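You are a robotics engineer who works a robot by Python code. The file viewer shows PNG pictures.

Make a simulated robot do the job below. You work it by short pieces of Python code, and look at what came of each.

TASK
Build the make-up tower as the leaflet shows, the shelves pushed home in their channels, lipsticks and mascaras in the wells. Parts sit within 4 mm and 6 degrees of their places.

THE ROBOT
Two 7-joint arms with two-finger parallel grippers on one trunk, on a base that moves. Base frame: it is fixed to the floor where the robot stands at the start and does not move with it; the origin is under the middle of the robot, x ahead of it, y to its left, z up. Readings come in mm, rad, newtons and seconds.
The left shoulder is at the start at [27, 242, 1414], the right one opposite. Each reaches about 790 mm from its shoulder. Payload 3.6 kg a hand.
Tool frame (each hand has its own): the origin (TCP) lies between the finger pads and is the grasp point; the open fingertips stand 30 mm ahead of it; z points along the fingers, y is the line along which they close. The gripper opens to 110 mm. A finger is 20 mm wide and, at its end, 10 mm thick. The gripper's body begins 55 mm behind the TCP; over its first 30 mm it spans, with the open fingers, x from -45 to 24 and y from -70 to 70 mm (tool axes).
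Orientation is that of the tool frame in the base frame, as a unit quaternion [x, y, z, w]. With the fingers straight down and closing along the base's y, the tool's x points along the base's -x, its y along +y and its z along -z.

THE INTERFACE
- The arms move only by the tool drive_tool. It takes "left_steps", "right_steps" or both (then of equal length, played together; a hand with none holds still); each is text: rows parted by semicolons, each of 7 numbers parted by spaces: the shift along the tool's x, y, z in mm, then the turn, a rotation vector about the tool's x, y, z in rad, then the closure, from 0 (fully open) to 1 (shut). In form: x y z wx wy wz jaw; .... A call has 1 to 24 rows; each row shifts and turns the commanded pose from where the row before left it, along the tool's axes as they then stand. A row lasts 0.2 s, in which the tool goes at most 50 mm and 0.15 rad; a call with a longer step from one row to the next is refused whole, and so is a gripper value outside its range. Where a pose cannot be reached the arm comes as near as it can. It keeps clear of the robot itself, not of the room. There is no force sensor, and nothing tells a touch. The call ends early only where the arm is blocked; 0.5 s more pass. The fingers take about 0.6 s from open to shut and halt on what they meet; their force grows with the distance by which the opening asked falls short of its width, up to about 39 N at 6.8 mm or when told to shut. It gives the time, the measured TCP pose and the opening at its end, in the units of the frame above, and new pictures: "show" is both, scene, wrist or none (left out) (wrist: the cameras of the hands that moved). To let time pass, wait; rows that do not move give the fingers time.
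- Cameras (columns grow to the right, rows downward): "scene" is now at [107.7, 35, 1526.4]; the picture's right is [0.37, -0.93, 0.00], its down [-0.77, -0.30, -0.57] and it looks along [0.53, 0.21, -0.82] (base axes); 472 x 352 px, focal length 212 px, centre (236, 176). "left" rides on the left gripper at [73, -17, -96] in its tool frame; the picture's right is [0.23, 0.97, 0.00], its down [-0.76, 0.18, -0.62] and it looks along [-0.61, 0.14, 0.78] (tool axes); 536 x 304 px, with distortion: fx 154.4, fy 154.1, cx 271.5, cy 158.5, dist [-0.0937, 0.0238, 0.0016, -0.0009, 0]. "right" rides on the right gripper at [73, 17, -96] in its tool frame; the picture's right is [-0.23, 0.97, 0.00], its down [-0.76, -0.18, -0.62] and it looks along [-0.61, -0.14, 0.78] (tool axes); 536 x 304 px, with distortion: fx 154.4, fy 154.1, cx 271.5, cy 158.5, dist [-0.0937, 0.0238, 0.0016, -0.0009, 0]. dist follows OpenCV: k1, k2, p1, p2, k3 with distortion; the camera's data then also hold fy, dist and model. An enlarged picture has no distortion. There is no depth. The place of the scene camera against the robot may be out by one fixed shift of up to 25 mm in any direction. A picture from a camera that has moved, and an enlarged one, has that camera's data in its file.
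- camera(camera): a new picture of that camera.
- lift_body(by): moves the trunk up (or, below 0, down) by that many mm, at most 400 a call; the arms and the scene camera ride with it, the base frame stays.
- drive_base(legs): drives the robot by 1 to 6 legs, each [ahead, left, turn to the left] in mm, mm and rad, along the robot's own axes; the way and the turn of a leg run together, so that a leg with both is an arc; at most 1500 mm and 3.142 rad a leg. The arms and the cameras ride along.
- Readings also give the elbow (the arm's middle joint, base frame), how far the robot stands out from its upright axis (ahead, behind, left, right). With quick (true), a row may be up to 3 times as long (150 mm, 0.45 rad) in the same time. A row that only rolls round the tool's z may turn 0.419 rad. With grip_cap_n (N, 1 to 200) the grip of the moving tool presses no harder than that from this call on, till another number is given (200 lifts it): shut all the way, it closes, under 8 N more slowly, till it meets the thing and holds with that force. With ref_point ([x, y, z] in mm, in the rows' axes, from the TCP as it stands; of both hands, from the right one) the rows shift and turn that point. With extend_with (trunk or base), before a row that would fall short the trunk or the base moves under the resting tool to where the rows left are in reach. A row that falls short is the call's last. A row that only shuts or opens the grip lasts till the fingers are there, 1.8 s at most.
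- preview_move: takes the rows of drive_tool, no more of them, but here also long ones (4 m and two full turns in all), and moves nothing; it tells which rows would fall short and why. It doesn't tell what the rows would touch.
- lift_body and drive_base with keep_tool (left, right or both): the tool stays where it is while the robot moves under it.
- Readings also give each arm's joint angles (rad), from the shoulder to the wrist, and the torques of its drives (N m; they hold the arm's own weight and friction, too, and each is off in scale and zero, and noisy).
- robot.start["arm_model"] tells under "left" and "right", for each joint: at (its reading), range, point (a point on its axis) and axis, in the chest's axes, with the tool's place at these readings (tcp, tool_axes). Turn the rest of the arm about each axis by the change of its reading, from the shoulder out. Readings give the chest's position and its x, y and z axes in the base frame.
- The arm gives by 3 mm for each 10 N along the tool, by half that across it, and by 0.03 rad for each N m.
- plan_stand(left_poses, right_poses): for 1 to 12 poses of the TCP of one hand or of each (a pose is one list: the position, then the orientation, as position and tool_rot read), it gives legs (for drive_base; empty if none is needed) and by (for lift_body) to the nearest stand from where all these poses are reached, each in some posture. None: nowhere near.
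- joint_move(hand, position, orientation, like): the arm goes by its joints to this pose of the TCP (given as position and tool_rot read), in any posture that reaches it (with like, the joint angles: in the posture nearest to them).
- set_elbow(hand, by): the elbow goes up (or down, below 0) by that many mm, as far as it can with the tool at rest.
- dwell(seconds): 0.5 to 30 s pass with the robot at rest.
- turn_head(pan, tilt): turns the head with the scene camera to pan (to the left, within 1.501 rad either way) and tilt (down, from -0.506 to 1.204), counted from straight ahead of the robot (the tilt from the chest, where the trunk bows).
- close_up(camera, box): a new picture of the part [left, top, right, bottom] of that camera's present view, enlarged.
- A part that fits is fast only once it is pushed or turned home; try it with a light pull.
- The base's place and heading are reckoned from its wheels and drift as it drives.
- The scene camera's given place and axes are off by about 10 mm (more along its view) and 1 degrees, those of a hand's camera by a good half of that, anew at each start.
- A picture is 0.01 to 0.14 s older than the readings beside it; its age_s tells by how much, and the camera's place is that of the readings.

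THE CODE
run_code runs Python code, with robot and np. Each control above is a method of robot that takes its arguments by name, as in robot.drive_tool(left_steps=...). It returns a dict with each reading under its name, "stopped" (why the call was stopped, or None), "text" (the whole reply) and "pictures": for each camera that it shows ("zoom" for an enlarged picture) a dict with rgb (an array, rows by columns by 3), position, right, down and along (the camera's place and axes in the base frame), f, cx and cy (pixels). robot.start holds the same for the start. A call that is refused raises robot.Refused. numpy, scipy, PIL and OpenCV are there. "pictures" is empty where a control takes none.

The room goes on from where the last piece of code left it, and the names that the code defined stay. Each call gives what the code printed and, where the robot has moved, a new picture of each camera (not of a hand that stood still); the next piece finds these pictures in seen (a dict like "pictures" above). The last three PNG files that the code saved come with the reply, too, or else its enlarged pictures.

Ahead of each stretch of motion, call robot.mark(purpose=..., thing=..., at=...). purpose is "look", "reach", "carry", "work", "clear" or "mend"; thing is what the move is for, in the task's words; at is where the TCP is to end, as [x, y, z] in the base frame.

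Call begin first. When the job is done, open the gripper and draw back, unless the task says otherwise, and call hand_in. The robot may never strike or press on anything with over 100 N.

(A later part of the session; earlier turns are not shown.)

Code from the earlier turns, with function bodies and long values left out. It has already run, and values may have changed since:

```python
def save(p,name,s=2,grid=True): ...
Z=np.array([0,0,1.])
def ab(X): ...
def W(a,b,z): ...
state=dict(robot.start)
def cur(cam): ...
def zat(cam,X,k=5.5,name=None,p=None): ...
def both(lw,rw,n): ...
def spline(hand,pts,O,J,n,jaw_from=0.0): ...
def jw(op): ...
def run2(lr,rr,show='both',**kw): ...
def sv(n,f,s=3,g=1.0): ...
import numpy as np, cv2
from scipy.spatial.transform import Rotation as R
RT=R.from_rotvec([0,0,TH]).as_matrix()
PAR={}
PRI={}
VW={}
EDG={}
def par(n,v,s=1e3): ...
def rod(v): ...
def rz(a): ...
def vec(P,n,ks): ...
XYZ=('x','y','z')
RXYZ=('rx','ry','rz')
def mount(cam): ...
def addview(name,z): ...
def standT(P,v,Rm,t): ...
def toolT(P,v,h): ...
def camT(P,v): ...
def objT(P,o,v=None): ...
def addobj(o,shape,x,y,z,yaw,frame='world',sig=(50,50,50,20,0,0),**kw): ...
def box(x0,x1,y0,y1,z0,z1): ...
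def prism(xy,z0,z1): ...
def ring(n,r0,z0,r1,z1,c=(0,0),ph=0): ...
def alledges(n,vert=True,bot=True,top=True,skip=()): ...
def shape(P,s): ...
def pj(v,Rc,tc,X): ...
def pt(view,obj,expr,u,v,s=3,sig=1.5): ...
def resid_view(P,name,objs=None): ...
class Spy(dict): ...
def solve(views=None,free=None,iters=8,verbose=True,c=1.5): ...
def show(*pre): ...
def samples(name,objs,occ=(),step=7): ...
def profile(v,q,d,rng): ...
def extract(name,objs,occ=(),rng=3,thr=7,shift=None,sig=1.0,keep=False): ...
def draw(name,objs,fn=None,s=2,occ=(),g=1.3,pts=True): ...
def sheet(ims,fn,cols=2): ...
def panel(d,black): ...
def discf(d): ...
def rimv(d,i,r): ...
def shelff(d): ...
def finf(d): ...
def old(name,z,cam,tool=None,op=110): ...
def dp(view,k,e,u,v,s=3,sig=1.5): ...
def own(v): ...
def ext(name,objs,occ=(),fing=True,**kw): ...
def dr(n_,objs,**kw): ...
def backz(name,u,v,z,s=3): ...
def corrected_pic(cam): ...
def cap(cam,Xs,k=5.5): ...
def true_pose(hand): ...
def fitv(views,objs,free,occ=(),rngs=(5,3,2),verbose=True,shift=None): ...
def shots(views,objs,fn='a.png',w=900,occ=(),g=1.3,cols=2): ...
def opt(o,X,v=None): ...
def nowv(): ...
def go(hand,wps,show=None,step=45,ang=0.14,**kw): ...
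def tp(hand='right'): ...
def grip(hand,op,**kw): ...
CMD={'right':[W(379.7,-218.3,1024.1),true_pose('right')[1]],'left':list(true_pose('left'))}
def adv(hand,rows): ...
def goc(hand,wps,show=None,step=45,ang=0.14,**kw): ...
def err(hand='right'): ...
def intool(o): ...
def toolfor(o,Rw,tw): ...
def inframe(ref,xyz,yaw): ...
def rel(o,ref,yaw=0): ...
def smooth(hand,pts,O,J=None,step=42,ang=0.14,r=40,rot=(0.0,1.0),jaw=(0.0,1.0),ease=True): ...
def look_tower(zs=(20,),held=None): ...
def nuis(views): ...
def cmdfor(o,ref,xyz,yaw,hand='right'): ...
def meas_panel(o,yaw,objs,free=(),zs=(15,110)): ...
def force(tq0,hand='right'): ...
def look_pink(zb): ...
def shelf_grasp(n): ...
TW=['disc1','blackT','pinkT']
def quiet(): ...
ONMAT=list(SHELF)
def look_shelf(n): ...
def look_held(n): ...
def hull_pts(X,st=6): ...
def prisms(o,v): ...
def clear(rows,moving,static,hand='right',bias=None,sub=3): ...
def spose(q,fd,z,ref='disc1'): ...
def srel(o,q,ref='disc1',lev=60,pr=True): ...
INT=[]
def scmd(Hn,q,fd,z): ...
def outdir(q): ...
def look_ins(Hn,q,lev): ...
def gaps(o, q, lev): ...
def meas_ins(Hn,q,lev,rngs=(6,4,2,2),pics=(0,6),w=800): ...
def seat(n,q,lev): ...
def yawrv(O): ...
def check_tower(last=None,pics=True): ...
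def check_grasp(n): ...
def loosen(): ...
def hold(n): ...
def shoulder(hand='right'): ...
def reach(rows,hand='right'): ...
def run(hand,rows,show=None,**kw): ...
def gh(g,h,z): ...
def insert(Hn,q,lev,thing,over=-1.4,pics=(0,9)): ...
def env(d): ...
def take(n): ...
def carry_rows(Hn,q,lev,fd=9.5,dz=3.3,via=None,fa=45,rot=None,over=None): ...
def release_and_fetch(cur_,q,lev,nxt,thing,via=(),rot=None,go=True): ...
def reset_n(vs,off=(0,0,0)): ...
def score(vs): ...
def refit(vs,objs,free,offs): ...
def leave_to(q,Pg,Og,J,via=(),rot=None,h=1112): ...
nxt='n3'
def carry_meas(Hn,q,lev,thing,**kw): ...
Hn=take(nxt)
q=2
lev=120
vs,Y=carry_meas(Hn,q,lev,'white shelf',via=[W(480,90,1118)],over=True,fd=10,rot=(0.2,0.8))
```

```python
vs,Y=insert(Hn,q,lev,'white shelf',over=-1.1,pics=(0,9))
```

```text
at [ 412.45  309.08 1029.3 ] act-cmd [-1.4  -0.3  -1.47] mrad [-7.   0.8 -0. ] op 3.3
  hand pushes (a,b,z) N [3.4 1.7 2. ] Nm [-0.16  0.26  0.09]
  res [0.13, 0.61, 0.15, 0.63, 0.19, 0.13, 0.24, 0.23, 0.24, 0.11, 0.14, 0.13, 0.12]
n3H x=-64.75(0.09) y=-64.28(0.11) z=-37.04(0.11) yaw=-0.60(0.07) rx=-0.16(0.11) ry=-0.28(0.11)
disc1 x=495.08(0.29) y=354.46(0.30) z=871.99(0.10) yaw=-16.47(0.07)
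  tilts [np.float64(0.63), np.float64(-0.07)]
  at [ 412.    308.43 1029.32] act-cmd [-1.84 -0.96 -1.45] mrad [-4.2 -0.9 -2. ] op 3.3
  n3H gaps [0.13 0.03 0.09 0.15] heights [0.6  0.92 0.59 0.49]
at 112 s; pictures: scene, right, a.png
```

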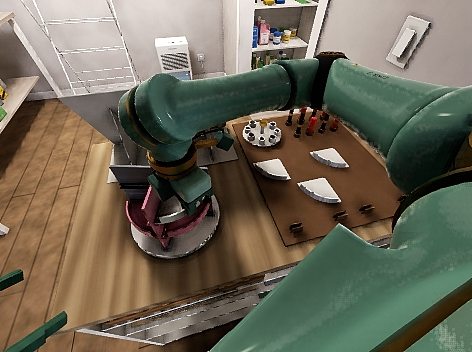

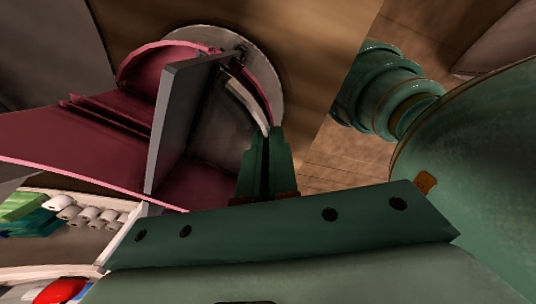

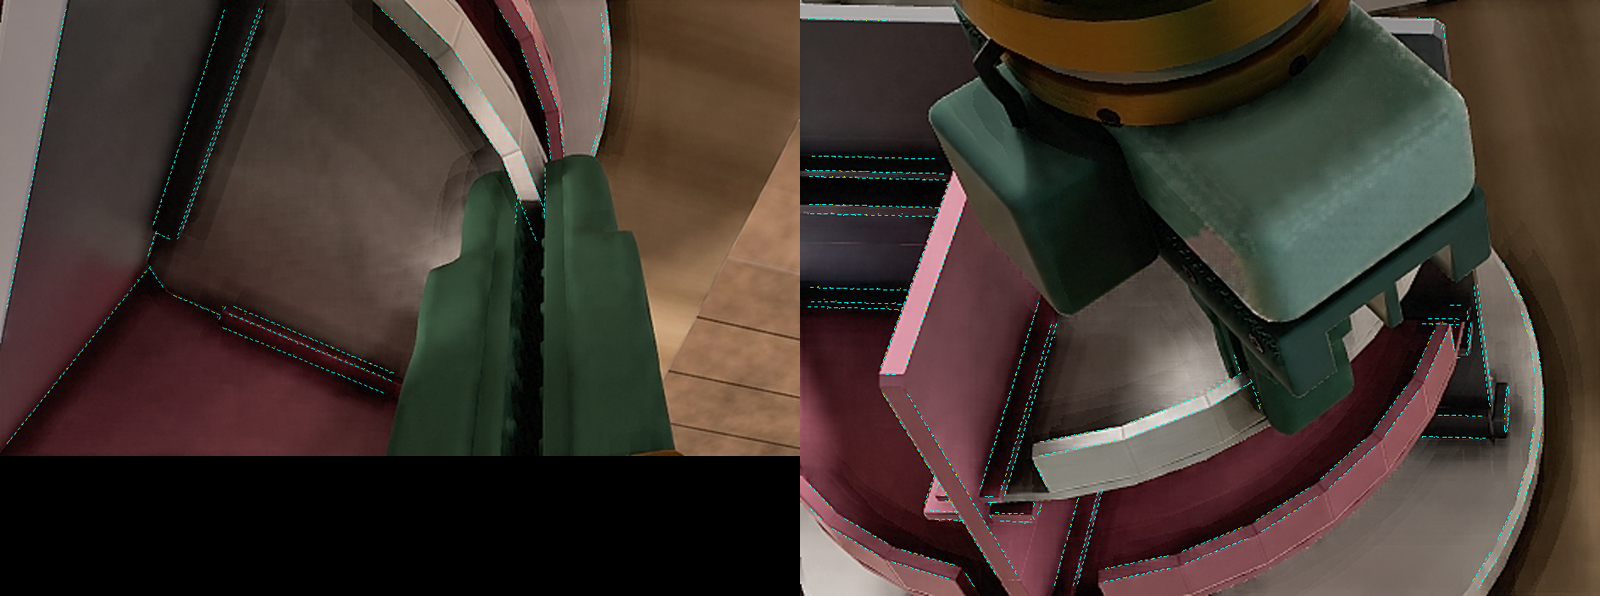

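```python
BM=W(-1.3,-2.0,-0.5)
nxt='f2';release_and_fetch('n3',2,120,nxt,('white shelf','white shelf'),via=[W(480,170,1112)],rot=(0.15,0.85))
```

```text
17 every row is in reach
  wrist dist [325, 321, 314, 307, 305, 306, 310, 316, 326, 341, 361, 383, 409, 435, 454, 467, 473]
  clear rfA [9, 18, 28, 29, 29, 38, 68, 100, 125, 132, 120, 110, 96, 73, 36, 7, 2]
  clear rfB [7, 18, 40, 31, 31, 43, 75, 97, 120, 140, 127, 112, 96, 73, 36, 9, 9]
  clear rbody [39, 63, 94, 113, 114, 109, 100, 91, 99, 94, 105, 117, 84, 77, 76, 75, 71]
disc1 x=494.78(0.37) y=354.24(0.37) z=872.00(0.10) yaw=-16.54(0.12)
  n0T gaps [0.87 0.84 0.34 0.19] heights [0.35 0.57 0.26 0.21]
  n2T gaps [0.67 0.43 0.58 1.  ] heights [0.13 0.17 0.21 0.42]
  f1T gaps [0.16 0.19 0.29 0.45] heights [0.19 0.26 0.21 0.06]
  f3T gaps [0.21 0.05 0.84 0.81] heights [0.3  0.44 0.2  0.27]
  n3T gaps [0.56 0.25 0.33 0.83] heights [ 0.03 -0.34  0.22  0.47]
  at [ 564.28 -143.77  894.74] act-cmd [-0.97 -0.85 -0.59] mrad [-5.8  0.7 -0.3] op 21.2
  res [0.12, 0.11, 0.12, 0.05, 0.18] off in tool axes [-1.05  0.58  0.09] mrad [0.  5.3 1.3]
at 117 s; pictures: scene, right, a.png
```

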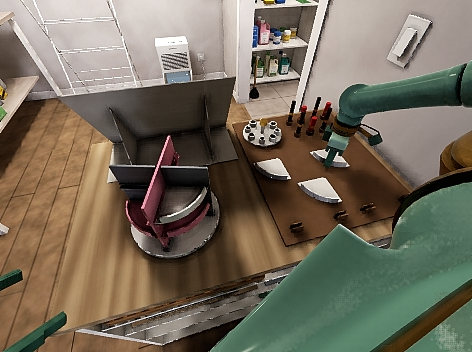

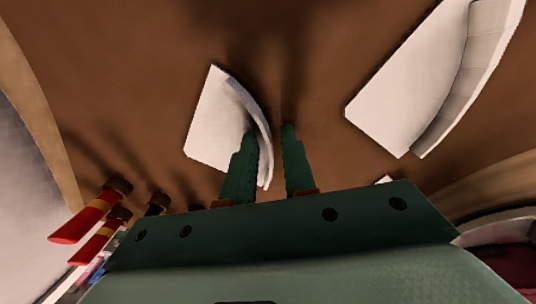

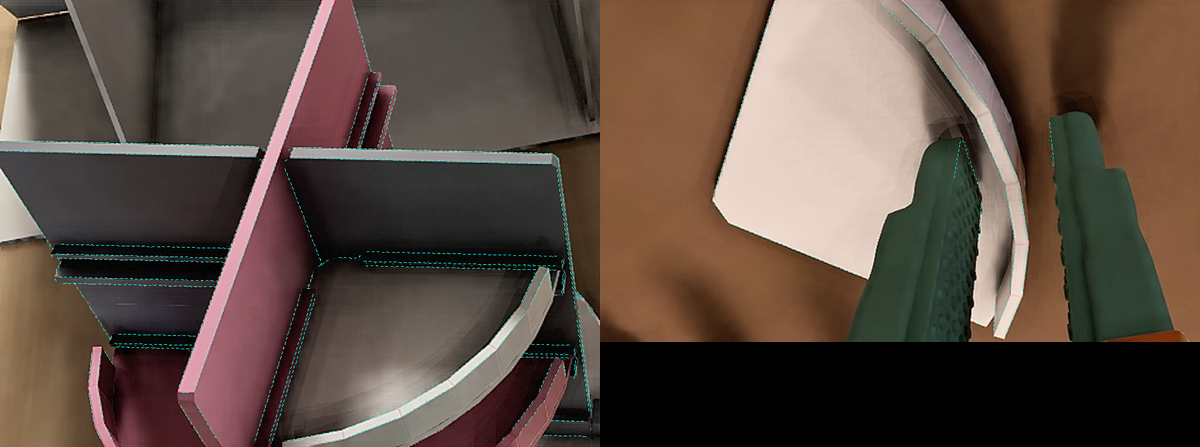

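```python
Hn=take(nxt);q=3;lev=120;BI=W(-1.6,-0.7,-0.8);RBI=R.from_rotvec(-RT@np.array([1,0,-2])/1e3)
vs,Y=carry_meas(Hn,q,lev,'white shelf',via=[W(565,60,1030)],fd=10.5,rot=(0.08,0.86))
```

```text
grip 3.2
24 every row is in reach
  wrist dist [467, 458, 449, 439, 430, 422, 414, 407, 401, 396, 391, 387, 385, 383, 382, 383, 385, 388, 391, 396, 401, 408, 407, 407]
  clear f2H [54, 54, 52, 58, 65, 59, 63, 61, 59, 65, 72, 79, 85, 90, 94, 76, 61, 47, 48, 47, 41, 31, 12, 4]
  clear rbody [75, 75, 76, 76, 88, 102, 104, 94, 84, 96, 86, 77, 66, 66, 68, 56, 31, 25, 23, 19, 18, 19, 23, 32]
  at [ 546.66  258.63 1030.1 ] act-cmd [-1.84  0.26 -2.31] mrad [-3.   0.5 -5.1] op 3.2
  res [0.19, 0.23, 0.29, 0.32, 0.21, 0.25, 0.2, 0.2, 0.2, 0.14, 0.11, 0.12, 0.1]
f2H x=-64.75(0.06) y=-64.22(0.09) z=-36.91(0.08) yaw=0.20(0.05) rx=-0.14(0.08) ry=-0.23(0.10)
disc1 x=494.49(0.29) y=354.02(0.29) z=872.01(0.10) yaw=-16.57(0.07)
  tilts [np.float64(0.39), np.float64(0.06)]
  at [ 546.76  258.3  1030.16] act-cmd [-1.75 -0.07 -2.25] mrad [-2.4 -0.7 -5.6] op 3.2
  f2H gaps [10.45 10.2   9.4   9.23] heights [1.4  1.85 1.12 1.39]
at 123 s; pictures: scene, right, a.png
```

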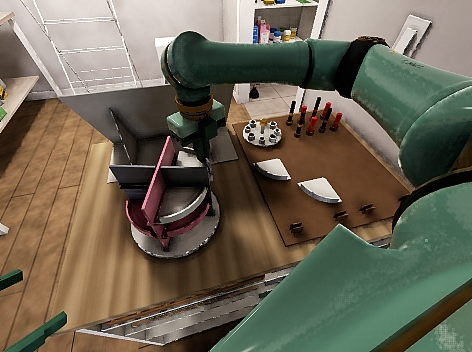

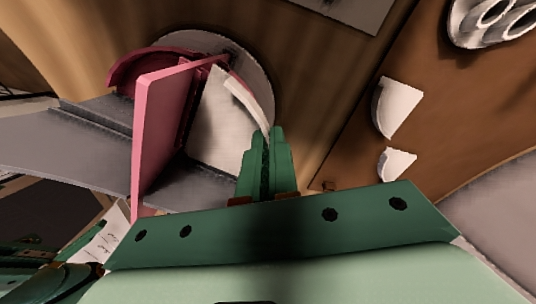

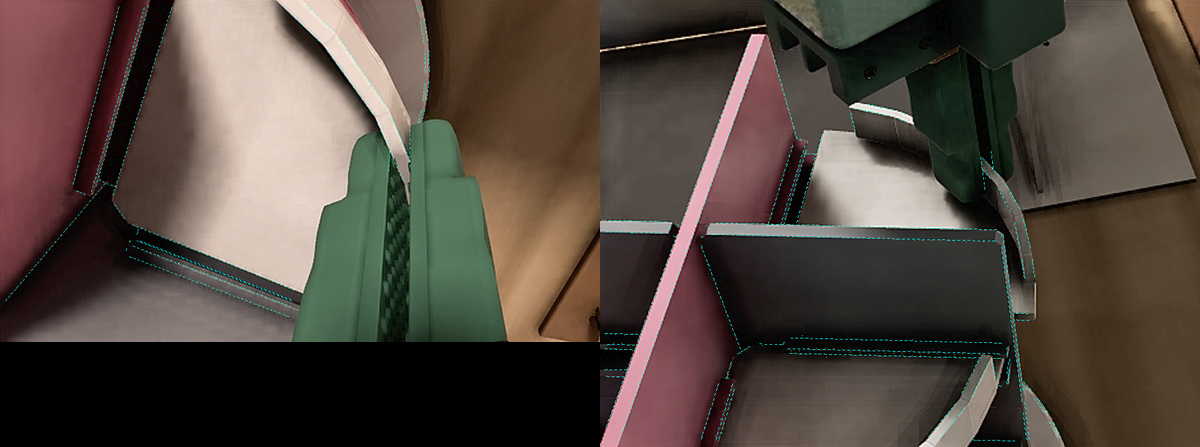

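```python
vs,Y=insert(Hn,q,lev,'white shelf',over=-1.1,pics=(0,9))
```

```text
at [ 538.99  270.93 1030.7 ] act-cmd [-0.87 -0.77 -0.76] mrad [-11.3   0.1  -6.6] op 3.2
  hand pushes (a,b,z) N [1.7 3.4 0.7] Nm [-0.29  0.28  0.04]
  res [0.21, 0.61, 0.2, 0.31, 0.22, 0.34, 0.21, 0.22, 0.24, 0.12, 0.11, 0.12, 0.17]
f2H x=-64.72(0.11) y=-64.49(0.10) z=-37.17(0.14) yaw=0.30(0.08) rx=-0.38(0.12) ry=-0.22(0.17)
disc1 x=493.92(0.29) y=354.36(0.29) z=871.97(0.10) yaw=-16.60(0.07)
  tilts [np.float64(0.36), np.float64(0.23)]
  at [ 538.91  270.47 1030.64] act-cmd [-0.95 -1.24 -0.82] mrad [-5.9 -1.1 -6.3] op 3.2
  f2H gaps [-0.29 -0.58  0.23  0.04] heights [2.44 3.09 1.22 0.98]
at 124 s; pictures: scene, right, a.png
```

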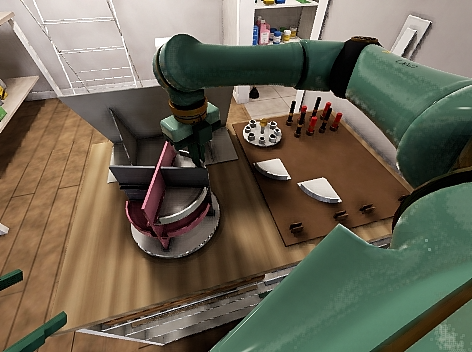

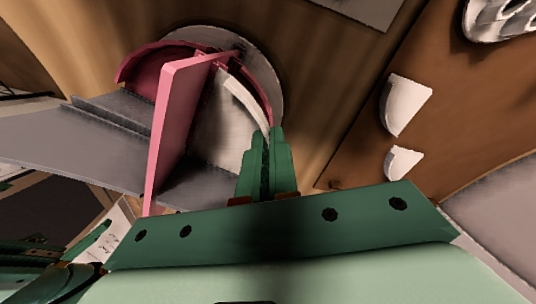

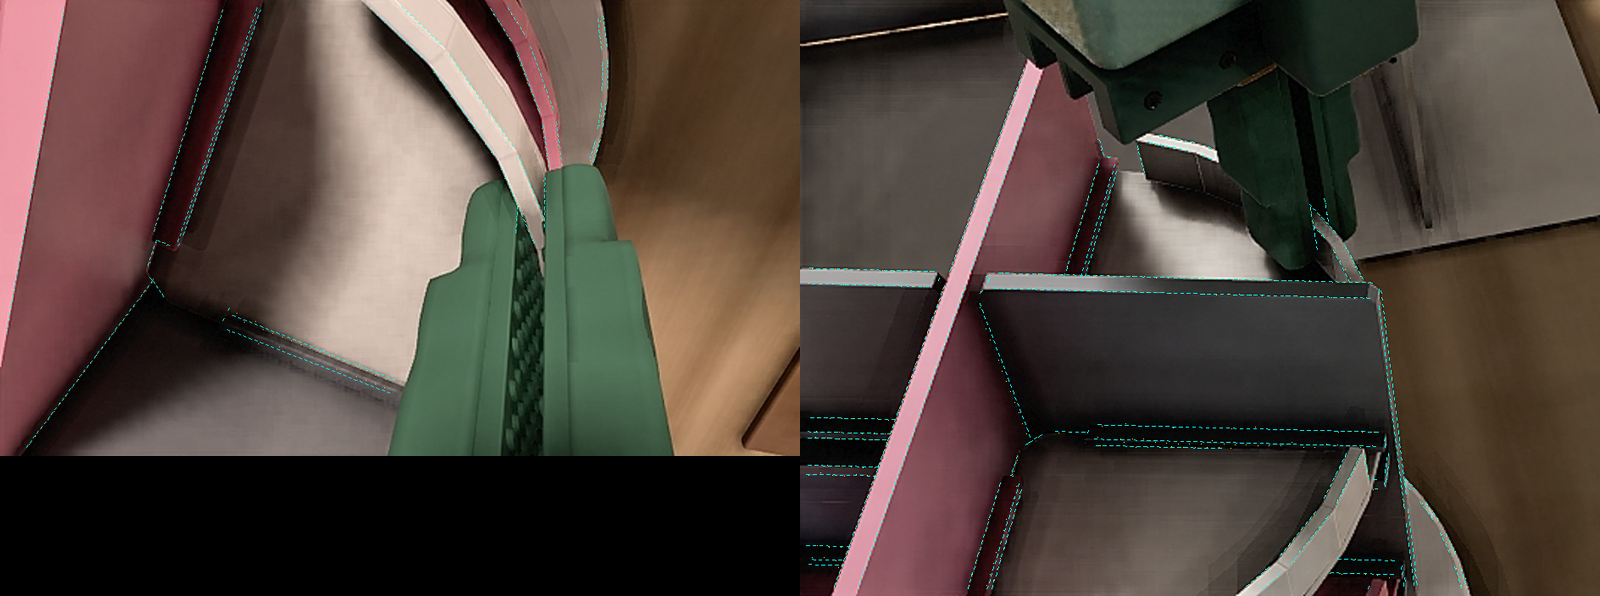

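```python
BM=W(-1.0,-1.0,-0.6);RBM=R.from_rotvec(-RT@np.array([-4,-2,0])/1e3)
nxt='n1';release_and_fetch('f2',3,120,nxt,('white shelf','white shelf'),rot=(0.08,0.92));show('blackT','pinkT')
```

```text
23 every row is in reach
  wrist dist [404, 404, 403, 395, 384, 373, 362, 352, 342, 333, 325, 318, 312, 306, 302, 299, 297, 297, 300, 307, 316, 329, 338]
  clear rfA [9, 12, 22, 25, 28, 37, 40, 50, 58, 69, 79, 96, 100, 94, 87, 80, 74, 66, 55, 42, 27, 7, 3]
  clear rfB [7, 12, 27, 40, 50, 61, 66, 74, 82, 88, 96, 107, 100, 94, 87, 80, 74, 66, 55, 42, 27, 9, 9]
  clear rbody [40, 35, 33, 34, 42, 51, 51, 47, 51, 63, 67, 75, 89, 102, 115, 129, 137, 146, 140, 127, 112, 89, 72]
disc1 x=494.70(0.38) y=354.15(0.37) z=872.00(0.10) yaw=-16.52(0.12)
  n0T gaps [0.95 1.01 0.28 0.22] heights [0.32 0.43 0.28 0.4 ]
  n2T gaps [0.51 0.22 0.84 1.13] heights [0.23 0.51 0.25 0.4 ]
  f1T gaps [0.31 0.3  0.66 0.66] heights [ 0.17  0.25  0.12 -0.09]
  f3T gaps [0.65 0.64 0.69 0.7 ] heights [0.23 0.44 0.18 0.26]
  n3T gaps [0.54 0.19 0.34 0.7 ] heights [-0.12 -0.35  0.1   0.54]
  f2T gaps [0.26 0.17 0.3  0.38] heights [0.17 0.21 0.16 0.27]
  at [447.76 -40.86 896.15] act-cmd [-1.54 -1.02  0.71] mrad [-3.8 -2.4 -0.4] op 22.3
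  res [0.11, 0.14, 0.12, 0.09] off in tool axes [ 0.39  0.37 -1.31] mrad [ 0.1 -0.4  0.4]
blackT x=0.05(0.22) y=0.12(0.17) z=-0.19(0.12) yaw=90.01(0.12) rx=-0.20(0.09) ry=-0.16(0.07)
pinkT x=-0.15(0.21) y=0.27(0.17) z=-0.15(0.13) yaw=180.00(0.11) rx=-0.08(0.07) ry=-0.06(0.08)
at 131 s; pictures: scene, right, a.png
```

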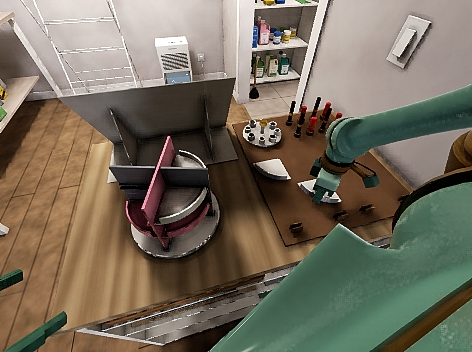

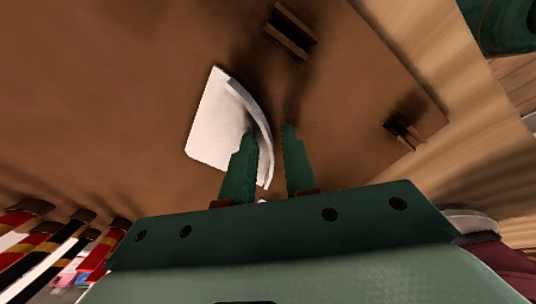

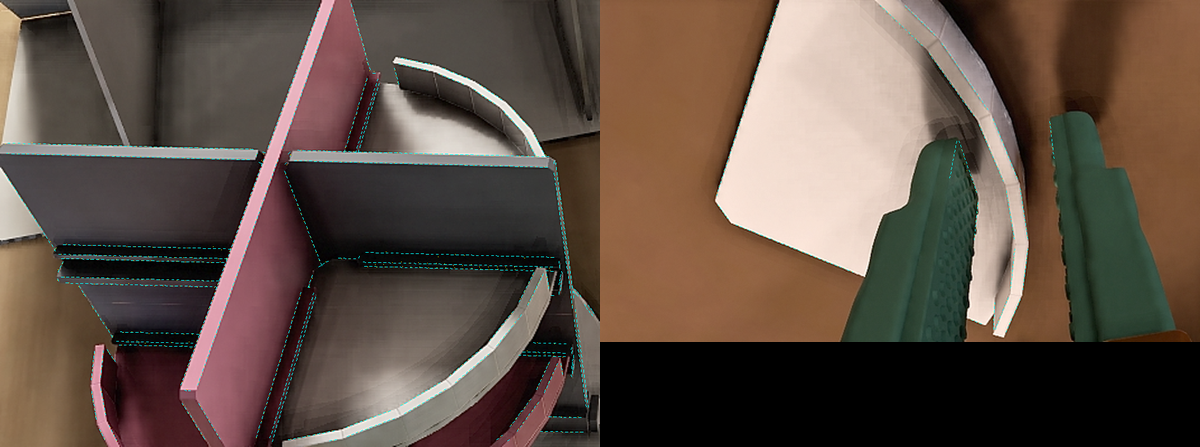

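```python
Hn=take(nxt);q=1;lev=120;BI=W(-1.0,-0.3,-1.5);RBI=R.from_rotvec(-RT@np.array([-4,-4,0])/1e3)
vs,Y=carry_meas(Hn,q,lev,'white shelf',via=[W(470,110,1118)],fd=10,dz=4.2)
```

```text
grip 3.3
18 every row is in reach
  wrist dist [328, 313, 296, 285, 280, 280, 285, 293, 304, 319, 338, 361, 388, 416, 447, 458, 458, 455]
  clear n1H [20, 22, 41, 74, 105, 121, 97, 71, 43, 27, 27, 27, 27, 26, 26, 11, 12, 4]
  clear rbody [78, 101, 134, 135, 112, 88, 86, 106, 117, 120, 120, 119, 119, 119, 118, 85, 53, 37]
  at [ 443.03  448.72 1034.6 ] act-cmd [-0.46 -1.45 -0.81] mrad [-2.7  0.6 -0.8] op 3.3
  res [0.24, 0.19, 0.28, 0.16, 0.39, 0.15, 0.21, 0.21, 0.19, 0.13, 0.11, 0.11, 0.11]
n1H x=-64.85(0.06) y=-63.99(0.07) z=-38.03(0.07) yaw=-0.40(0.05) rx=0.38(0.06) ry=0.01(0.09)
disc1 x=494.19(0.30) y=353.74(0.30) z=872.01(0.10) yaw=-16.65(0.08)
  tilts [np.float64(-0.02), np.float64(-0.1)]
  at [ 443.15  448.78 1034.31] act-cmd [-0.34 -1.39 -1.1 ] mrad [-1.9  1.5  1.5] op 3.3
  n1H gaps [8.95 8.65 9.22 9.58] heights [4.08 4.   4.34 5.09]
at 136 s; pictures: scene, right, a.png
```

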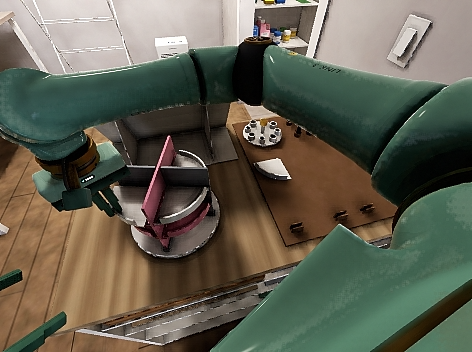

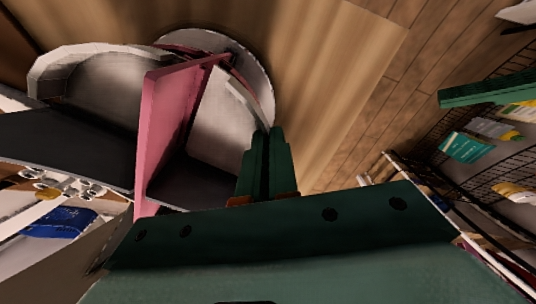

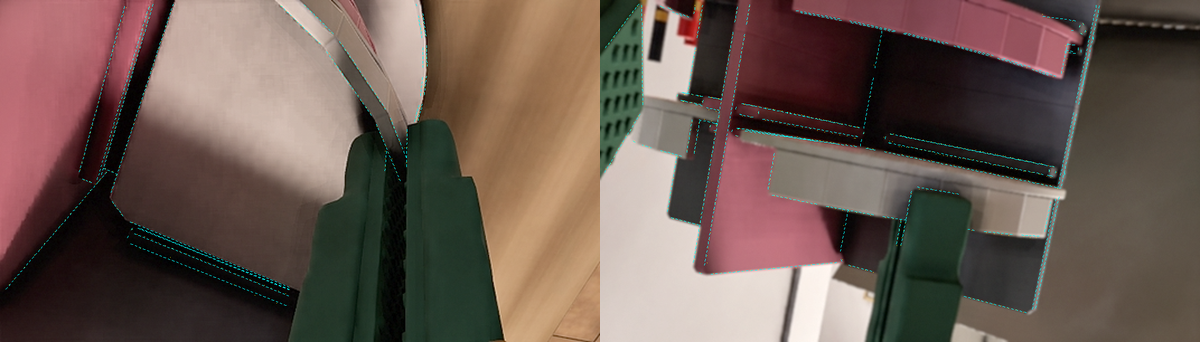

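```python
def insert(Hn,q,lev,thing,over=-1.4,pics=(0,9)):
    P1,O1=scmd(Hn,q,7.4,lev-0.1);P2,_=scmd(Hn,q,6.0,lev-0.1);P3,_=scmd(Hn,q,over,lev+0.1)
    robot.mark(purpose='work',thing=thing,at=list(P3));tq=np.array(state['right_joint torques'])
    r=goc('right',[(P1,O1,1),(P2,O1,1),(P3,O1,1,3.6)]);err();force(tq)
    for k in('x','y','z','yaw','rx','ry'): PRI[Hn+'.'+k]=(PAR[Hn+'.'+k],0.25)
    return meas_ins(Hn,q,lev,rngs=(6,4,2,2),pics=pics,w=600)
vs,Y=insert(Hn,q,lev,'white shelf',over=-1.1,pics=(0,6))
```

```text
at [ 449.57  437.97 1030.7 ] act-cmd [-0.48  0.87 -0.12] mrad [ 0.   5.8 -2.3] op 3.3
  hand pushes (a,b,z) N [ 0.7  0.9 -0.7] Nm [-0.7  -0.17 -0.14]
  res [0.17, 0.44, 0.14, 0.35, 0.34, 0.24, 0.16, 0.17, 0.19, 0.16, 0.18, 0.15, 0.15]
n1H x=-64.51(0.10) y=-64.07(0.08) z=-37.81(0.09) yaw=-0.20(0.07) rx=0.32(0.09) ry=-0.21(0.13)
disc1 x=494.38(0.29) y=354.11(0.30) z=872.02(0.10) yaw=-16.52(0.08)
  tilts [np.float64(0.64), np.float64(-0.32)]
  at [ 449.32  437.21 1029.64] act-cmd [-0.74  0.11 -1.18] mrad [0.9 6.7 0.6] op 3.3
  n1H gaps [0.2  0.12 0.29 0.38] heights [0.25 0.58 0.33 0.6 ]
at 137 s; pictures: scene, right, a.png
```

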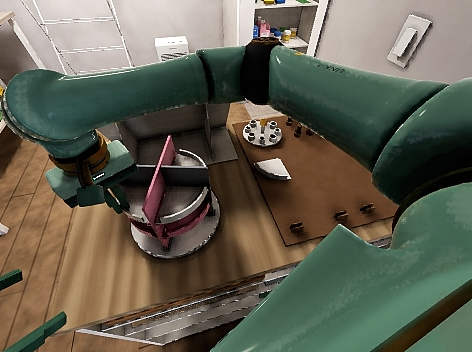

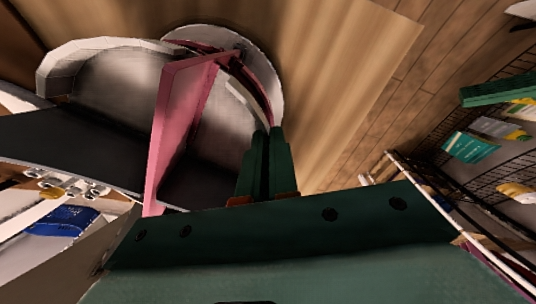

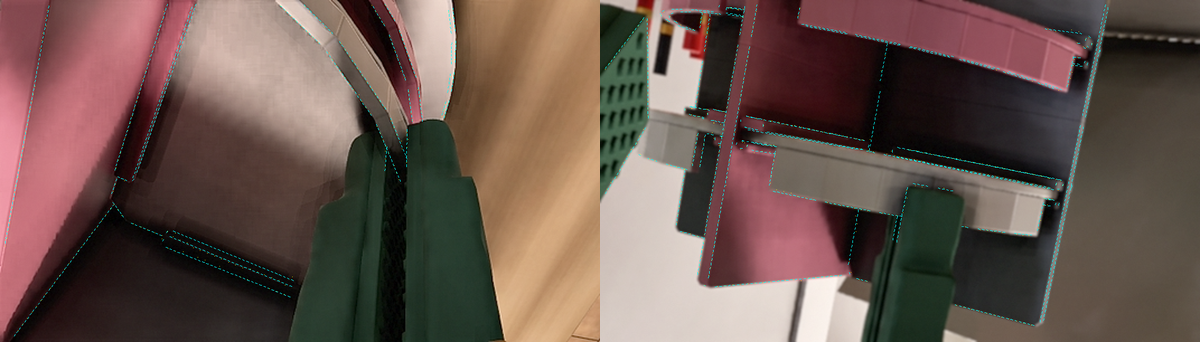

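```python
def look_shelf(n):
    others=sorted([o for o in ONMAT if o!=n],key=lambda o:np.linalg.norm(opt(o,[40,40,0])-opt(n,[40,40,0])))[:2]
    return cap('right',[(opt(n,[45,45,5]),3.2),(opt(n,[65,65,15]),5),(opt(n,[15,60,5]),5)]+[(opt(o,[40,40,0]),4) for o in others])
BM=W(-1.0,-1.0,-0.2)
VTOP=cap('scene',[W(774,22,895)],6)
nxt='f0';release_and_fetch('n1',1,120,nxt,('white shelf','white shelf'),via=[W(520,210,1112)],rot=(0.15,0.85))
VTOP+=cap('right',[W(774,22,890)],4.5)
shots(VTOP,None,'b.png',w=1000,g=1.2)
```

```text
16 every row is in reach
  wrist dist [446, 447, 440, 418, 399, 383, 372, 364, 360, 361, 366, 376, 388, 400, 411, 418]
  clear rfA [9, 17, 29, 29, 29, 29, 29, 31, 53, 64, 83, 103, 71, 33, 8, 2]
  clear rfB [7, 17, 40, 29, 29, 29, 29, 25, 32, 42, 59, 82, 71, 33, 9, 8]
  clear rbody [39, 62, 92, 113, 113, 113, 109, 99, 90, 70, 53, 64, 73, 72, 71, 61]
disc1 x=494.69(0.37) y=354.04(0.37) z=872.00(0.10) yaw=-16.57(0.12)
  n0T gaps [1.1  1.35 0.36 0.47] heights [0.51 1.3  0.4  0.05]
  n2T gaps [0.46 0.3  1.03 0.83] heights [0.55 0.71 0.32 0.36]
  f1T gaps [0.23 0.04 0.25 0.08] heights [0.42 0.52 0.29 0.35]
  f3T gaps [0.34 0.51 0.77 0.96] heights [0.26 0.21 0.45 0.55]
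  n3T gaps [0.72 0.49 1.33 1.21] heights [0.46 0.15 0.4  0.73]
  f2T gaps [0.2  0.44 0.51 0.62] heights [0.3  0.22 0.51 0.74]
  n1T gaps [0.65 0.92 0.13 0.22] heights [-0.25  0.5  -0.16  0.28]
  at [562.93  64.57 894.87] act-cmd [-0.6  -1.2  -0.17] mrad [-2.8 -1.7  1.6] op 21.5
  res [0.1, 0.15, 0.14] off in tool axes [-0.14 -0.42 -0.03] mrad [-1.  -0.6 -1.6]
at 142 s; pictures: scene, right, a.png, b.png
```

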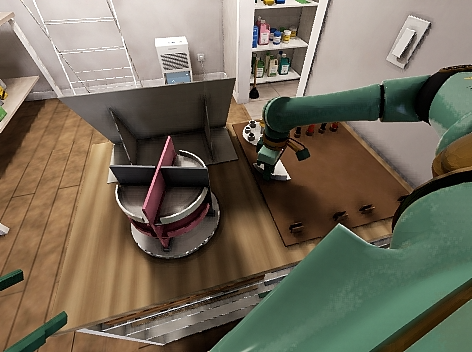

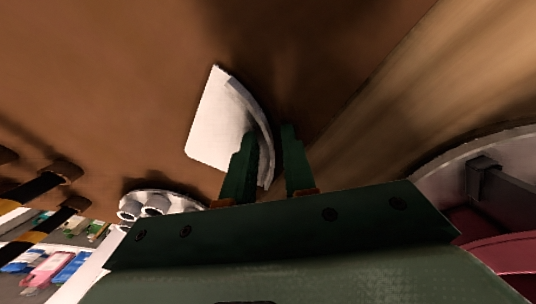

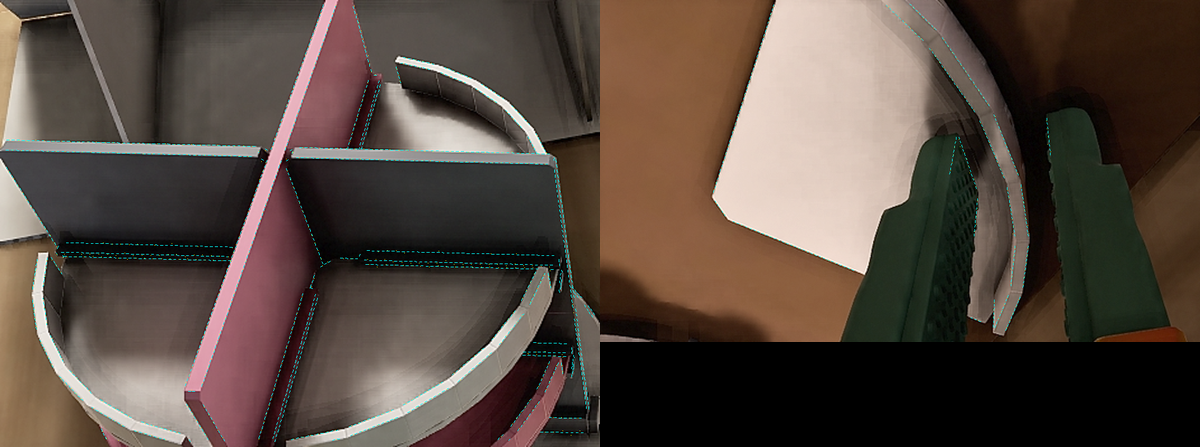

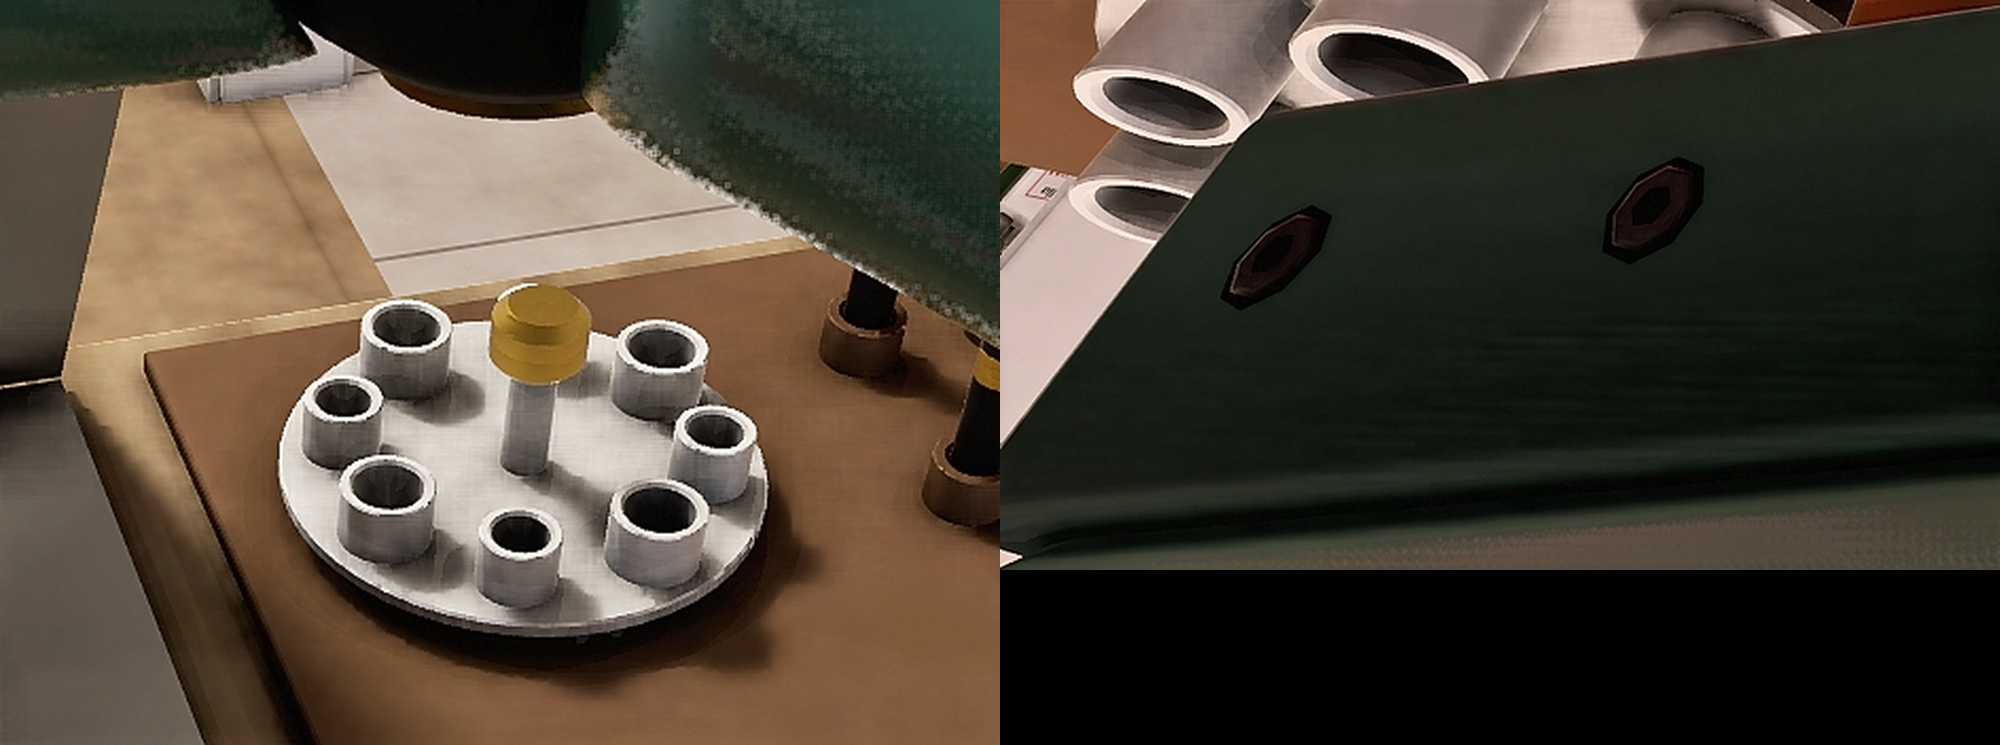

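```python
VTOP+=cap('right',[W(750,10,865)],5)
Hn=take(nxt);q=0;lev=120;BI=W(-0.3,-1.6,-1.5);RBI=R.from_rotvec(-RT@np.array([-1,1,-1])/1e3)
vs,Y=carry_meas(Hn,q,lev,'white shelf',via=[W(555,150,1125)],fd=11,dz=4.2,rot=(0.1,0.75))
```

```text
grip 3.4
19 every row is in reach
  wrist dist [409, 397, 388, 382, 377, 375, 376, 382, 391, 404, 418, 434, 452, 470, 492, 522, 531, 531, 525]
  clear f0H [45, 45, 64, 82, 79, 68, 64, 63, 63, 41, 33, 32, 31, 31, 30, 28, 11, 14, 5]
  clear rbody [60, 72, 73, 73, 72, 73, 75, 77, 80, 70, 63, 59, 55, 54, 53, 51, 32, 33, 35]
  at [ 591.7   408.16 1033.4 ] act-cmd [-0.45 -0.   -0.73] mrad [-4.5 -0.6 -0.1] op 3.4
  res [0.2, 0.26, 0.26, 0.45, 0.34, 0.29, 0.18, 0.23, 0.18, 0.13, 0.11, 0.12, 0.1]
f0H x=-64.81(0.06) y=-63.88(0.07) z=-37.28(0.08) yaw=-0.59(0.06) rx=0.49(0.07) ry=-0.03(0.10)
disc1 x=494.58(0.29) y=354.25(0.29) z=871.99(0.10) yaw=-16.48(0.07)
  tilts [np.float64(0.23), np.float64(-0.27)]
  at [ 591.91  407.28 1033.59] act-cmd [-0.24 -0.89 -0.54] mrad [-6.6 -3.3 -0.9] op 3.4
  f0H gaps [11.97 11.   10.27 10.98] heights [4.5  4.99 4.54 4.94]
at 146 s; pictures: scene, right, a.png
```

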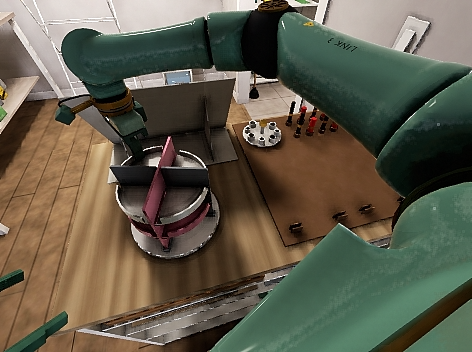

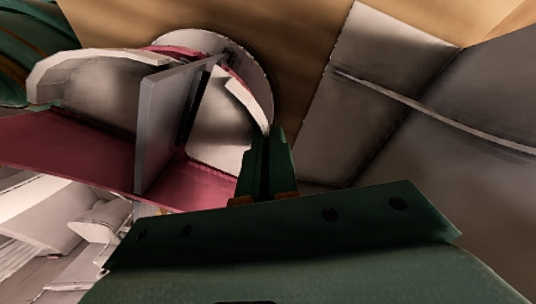

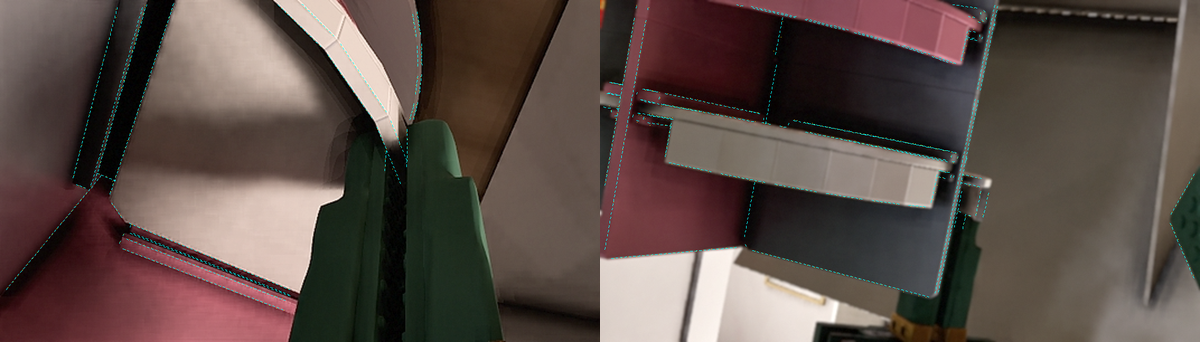

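```python
vs,Y=insert(Hn,q,lev,'white shelf',over=-1.0,pics=(0,6))
```

```text
at [ 578.01  400.34 1029.6 ] act-cmd [1.39 0.19 0.27] mrad [-0.2 -5.  -3.7] op 3.4
  hand pushes (a,b,z) N [-2.4 -1.4 -4.5] Nm [-0.36 -0.02 -0.1 ]
  res [0.17, 0.41, 0.17, 0.38, 0.21, 0.41, 0.19, 0.25, 0.21, 0.18, 0.19, 0.19, 0.2]
f0H x=-64.81(0.10) y=-64.14(0.09) z=-37.14(0.10) yaw=-0.50(0.08) rx=0.14(0.08) ry=0.06(0.12)
disc1 x=494.52(0.29) y=354.18(0.29) z=872.02(0.10) yaw=-16.55(0.08)
  tilts [np.float64(-0.45), np.float64(-0.3)]
  at [ 577.82  399.93 1028.7 ] act-cmd [ 1.2  -0.22 -0.62] mrad [-3.2 -1.4 -3.5] op 3.4
  f0H gaps [ 0.33  0.18 -0.26 -0.54] heights [0.48 0.47 0.2  0.1 ]
at 148 s; pictures: scene, right, a.png
```

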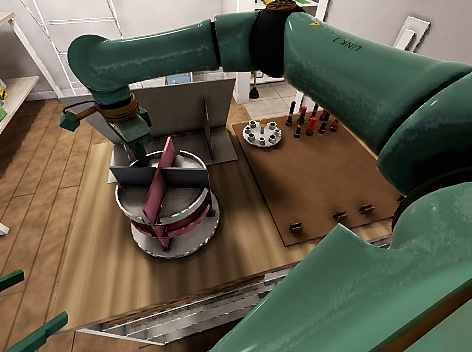

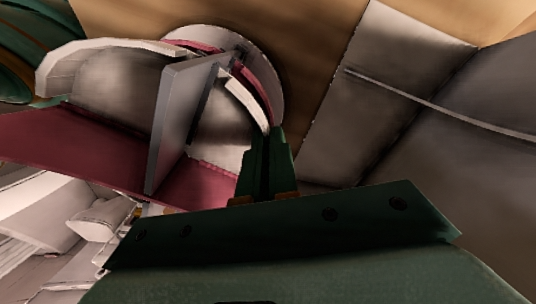

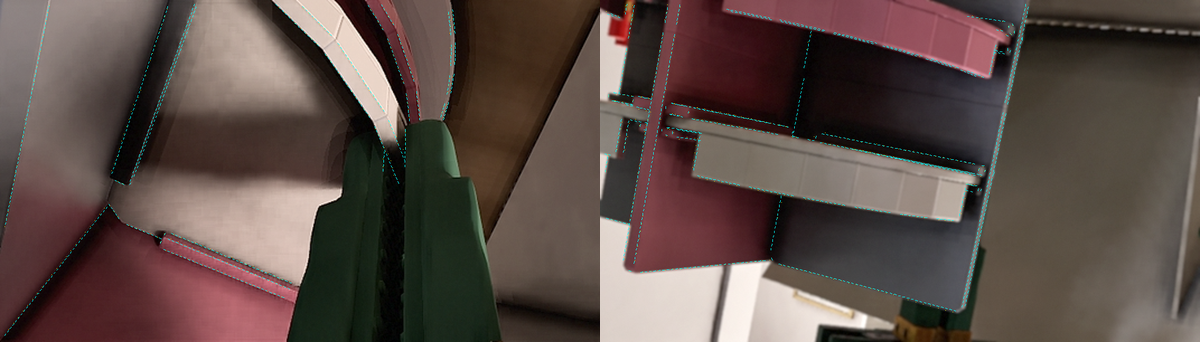

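```python
VT2=cap('scene',[W(774,22,895)],6)+cap('scene',[W(785,-190,915)],6)
save(VW[VT2[0]],'a.png',3);save(VW[VT2[1]],'b.png',3);save(VW['r2_cos'],'c.png',2)
```

```text
at 148 s; pictures: a.png, b.png, c.png
```

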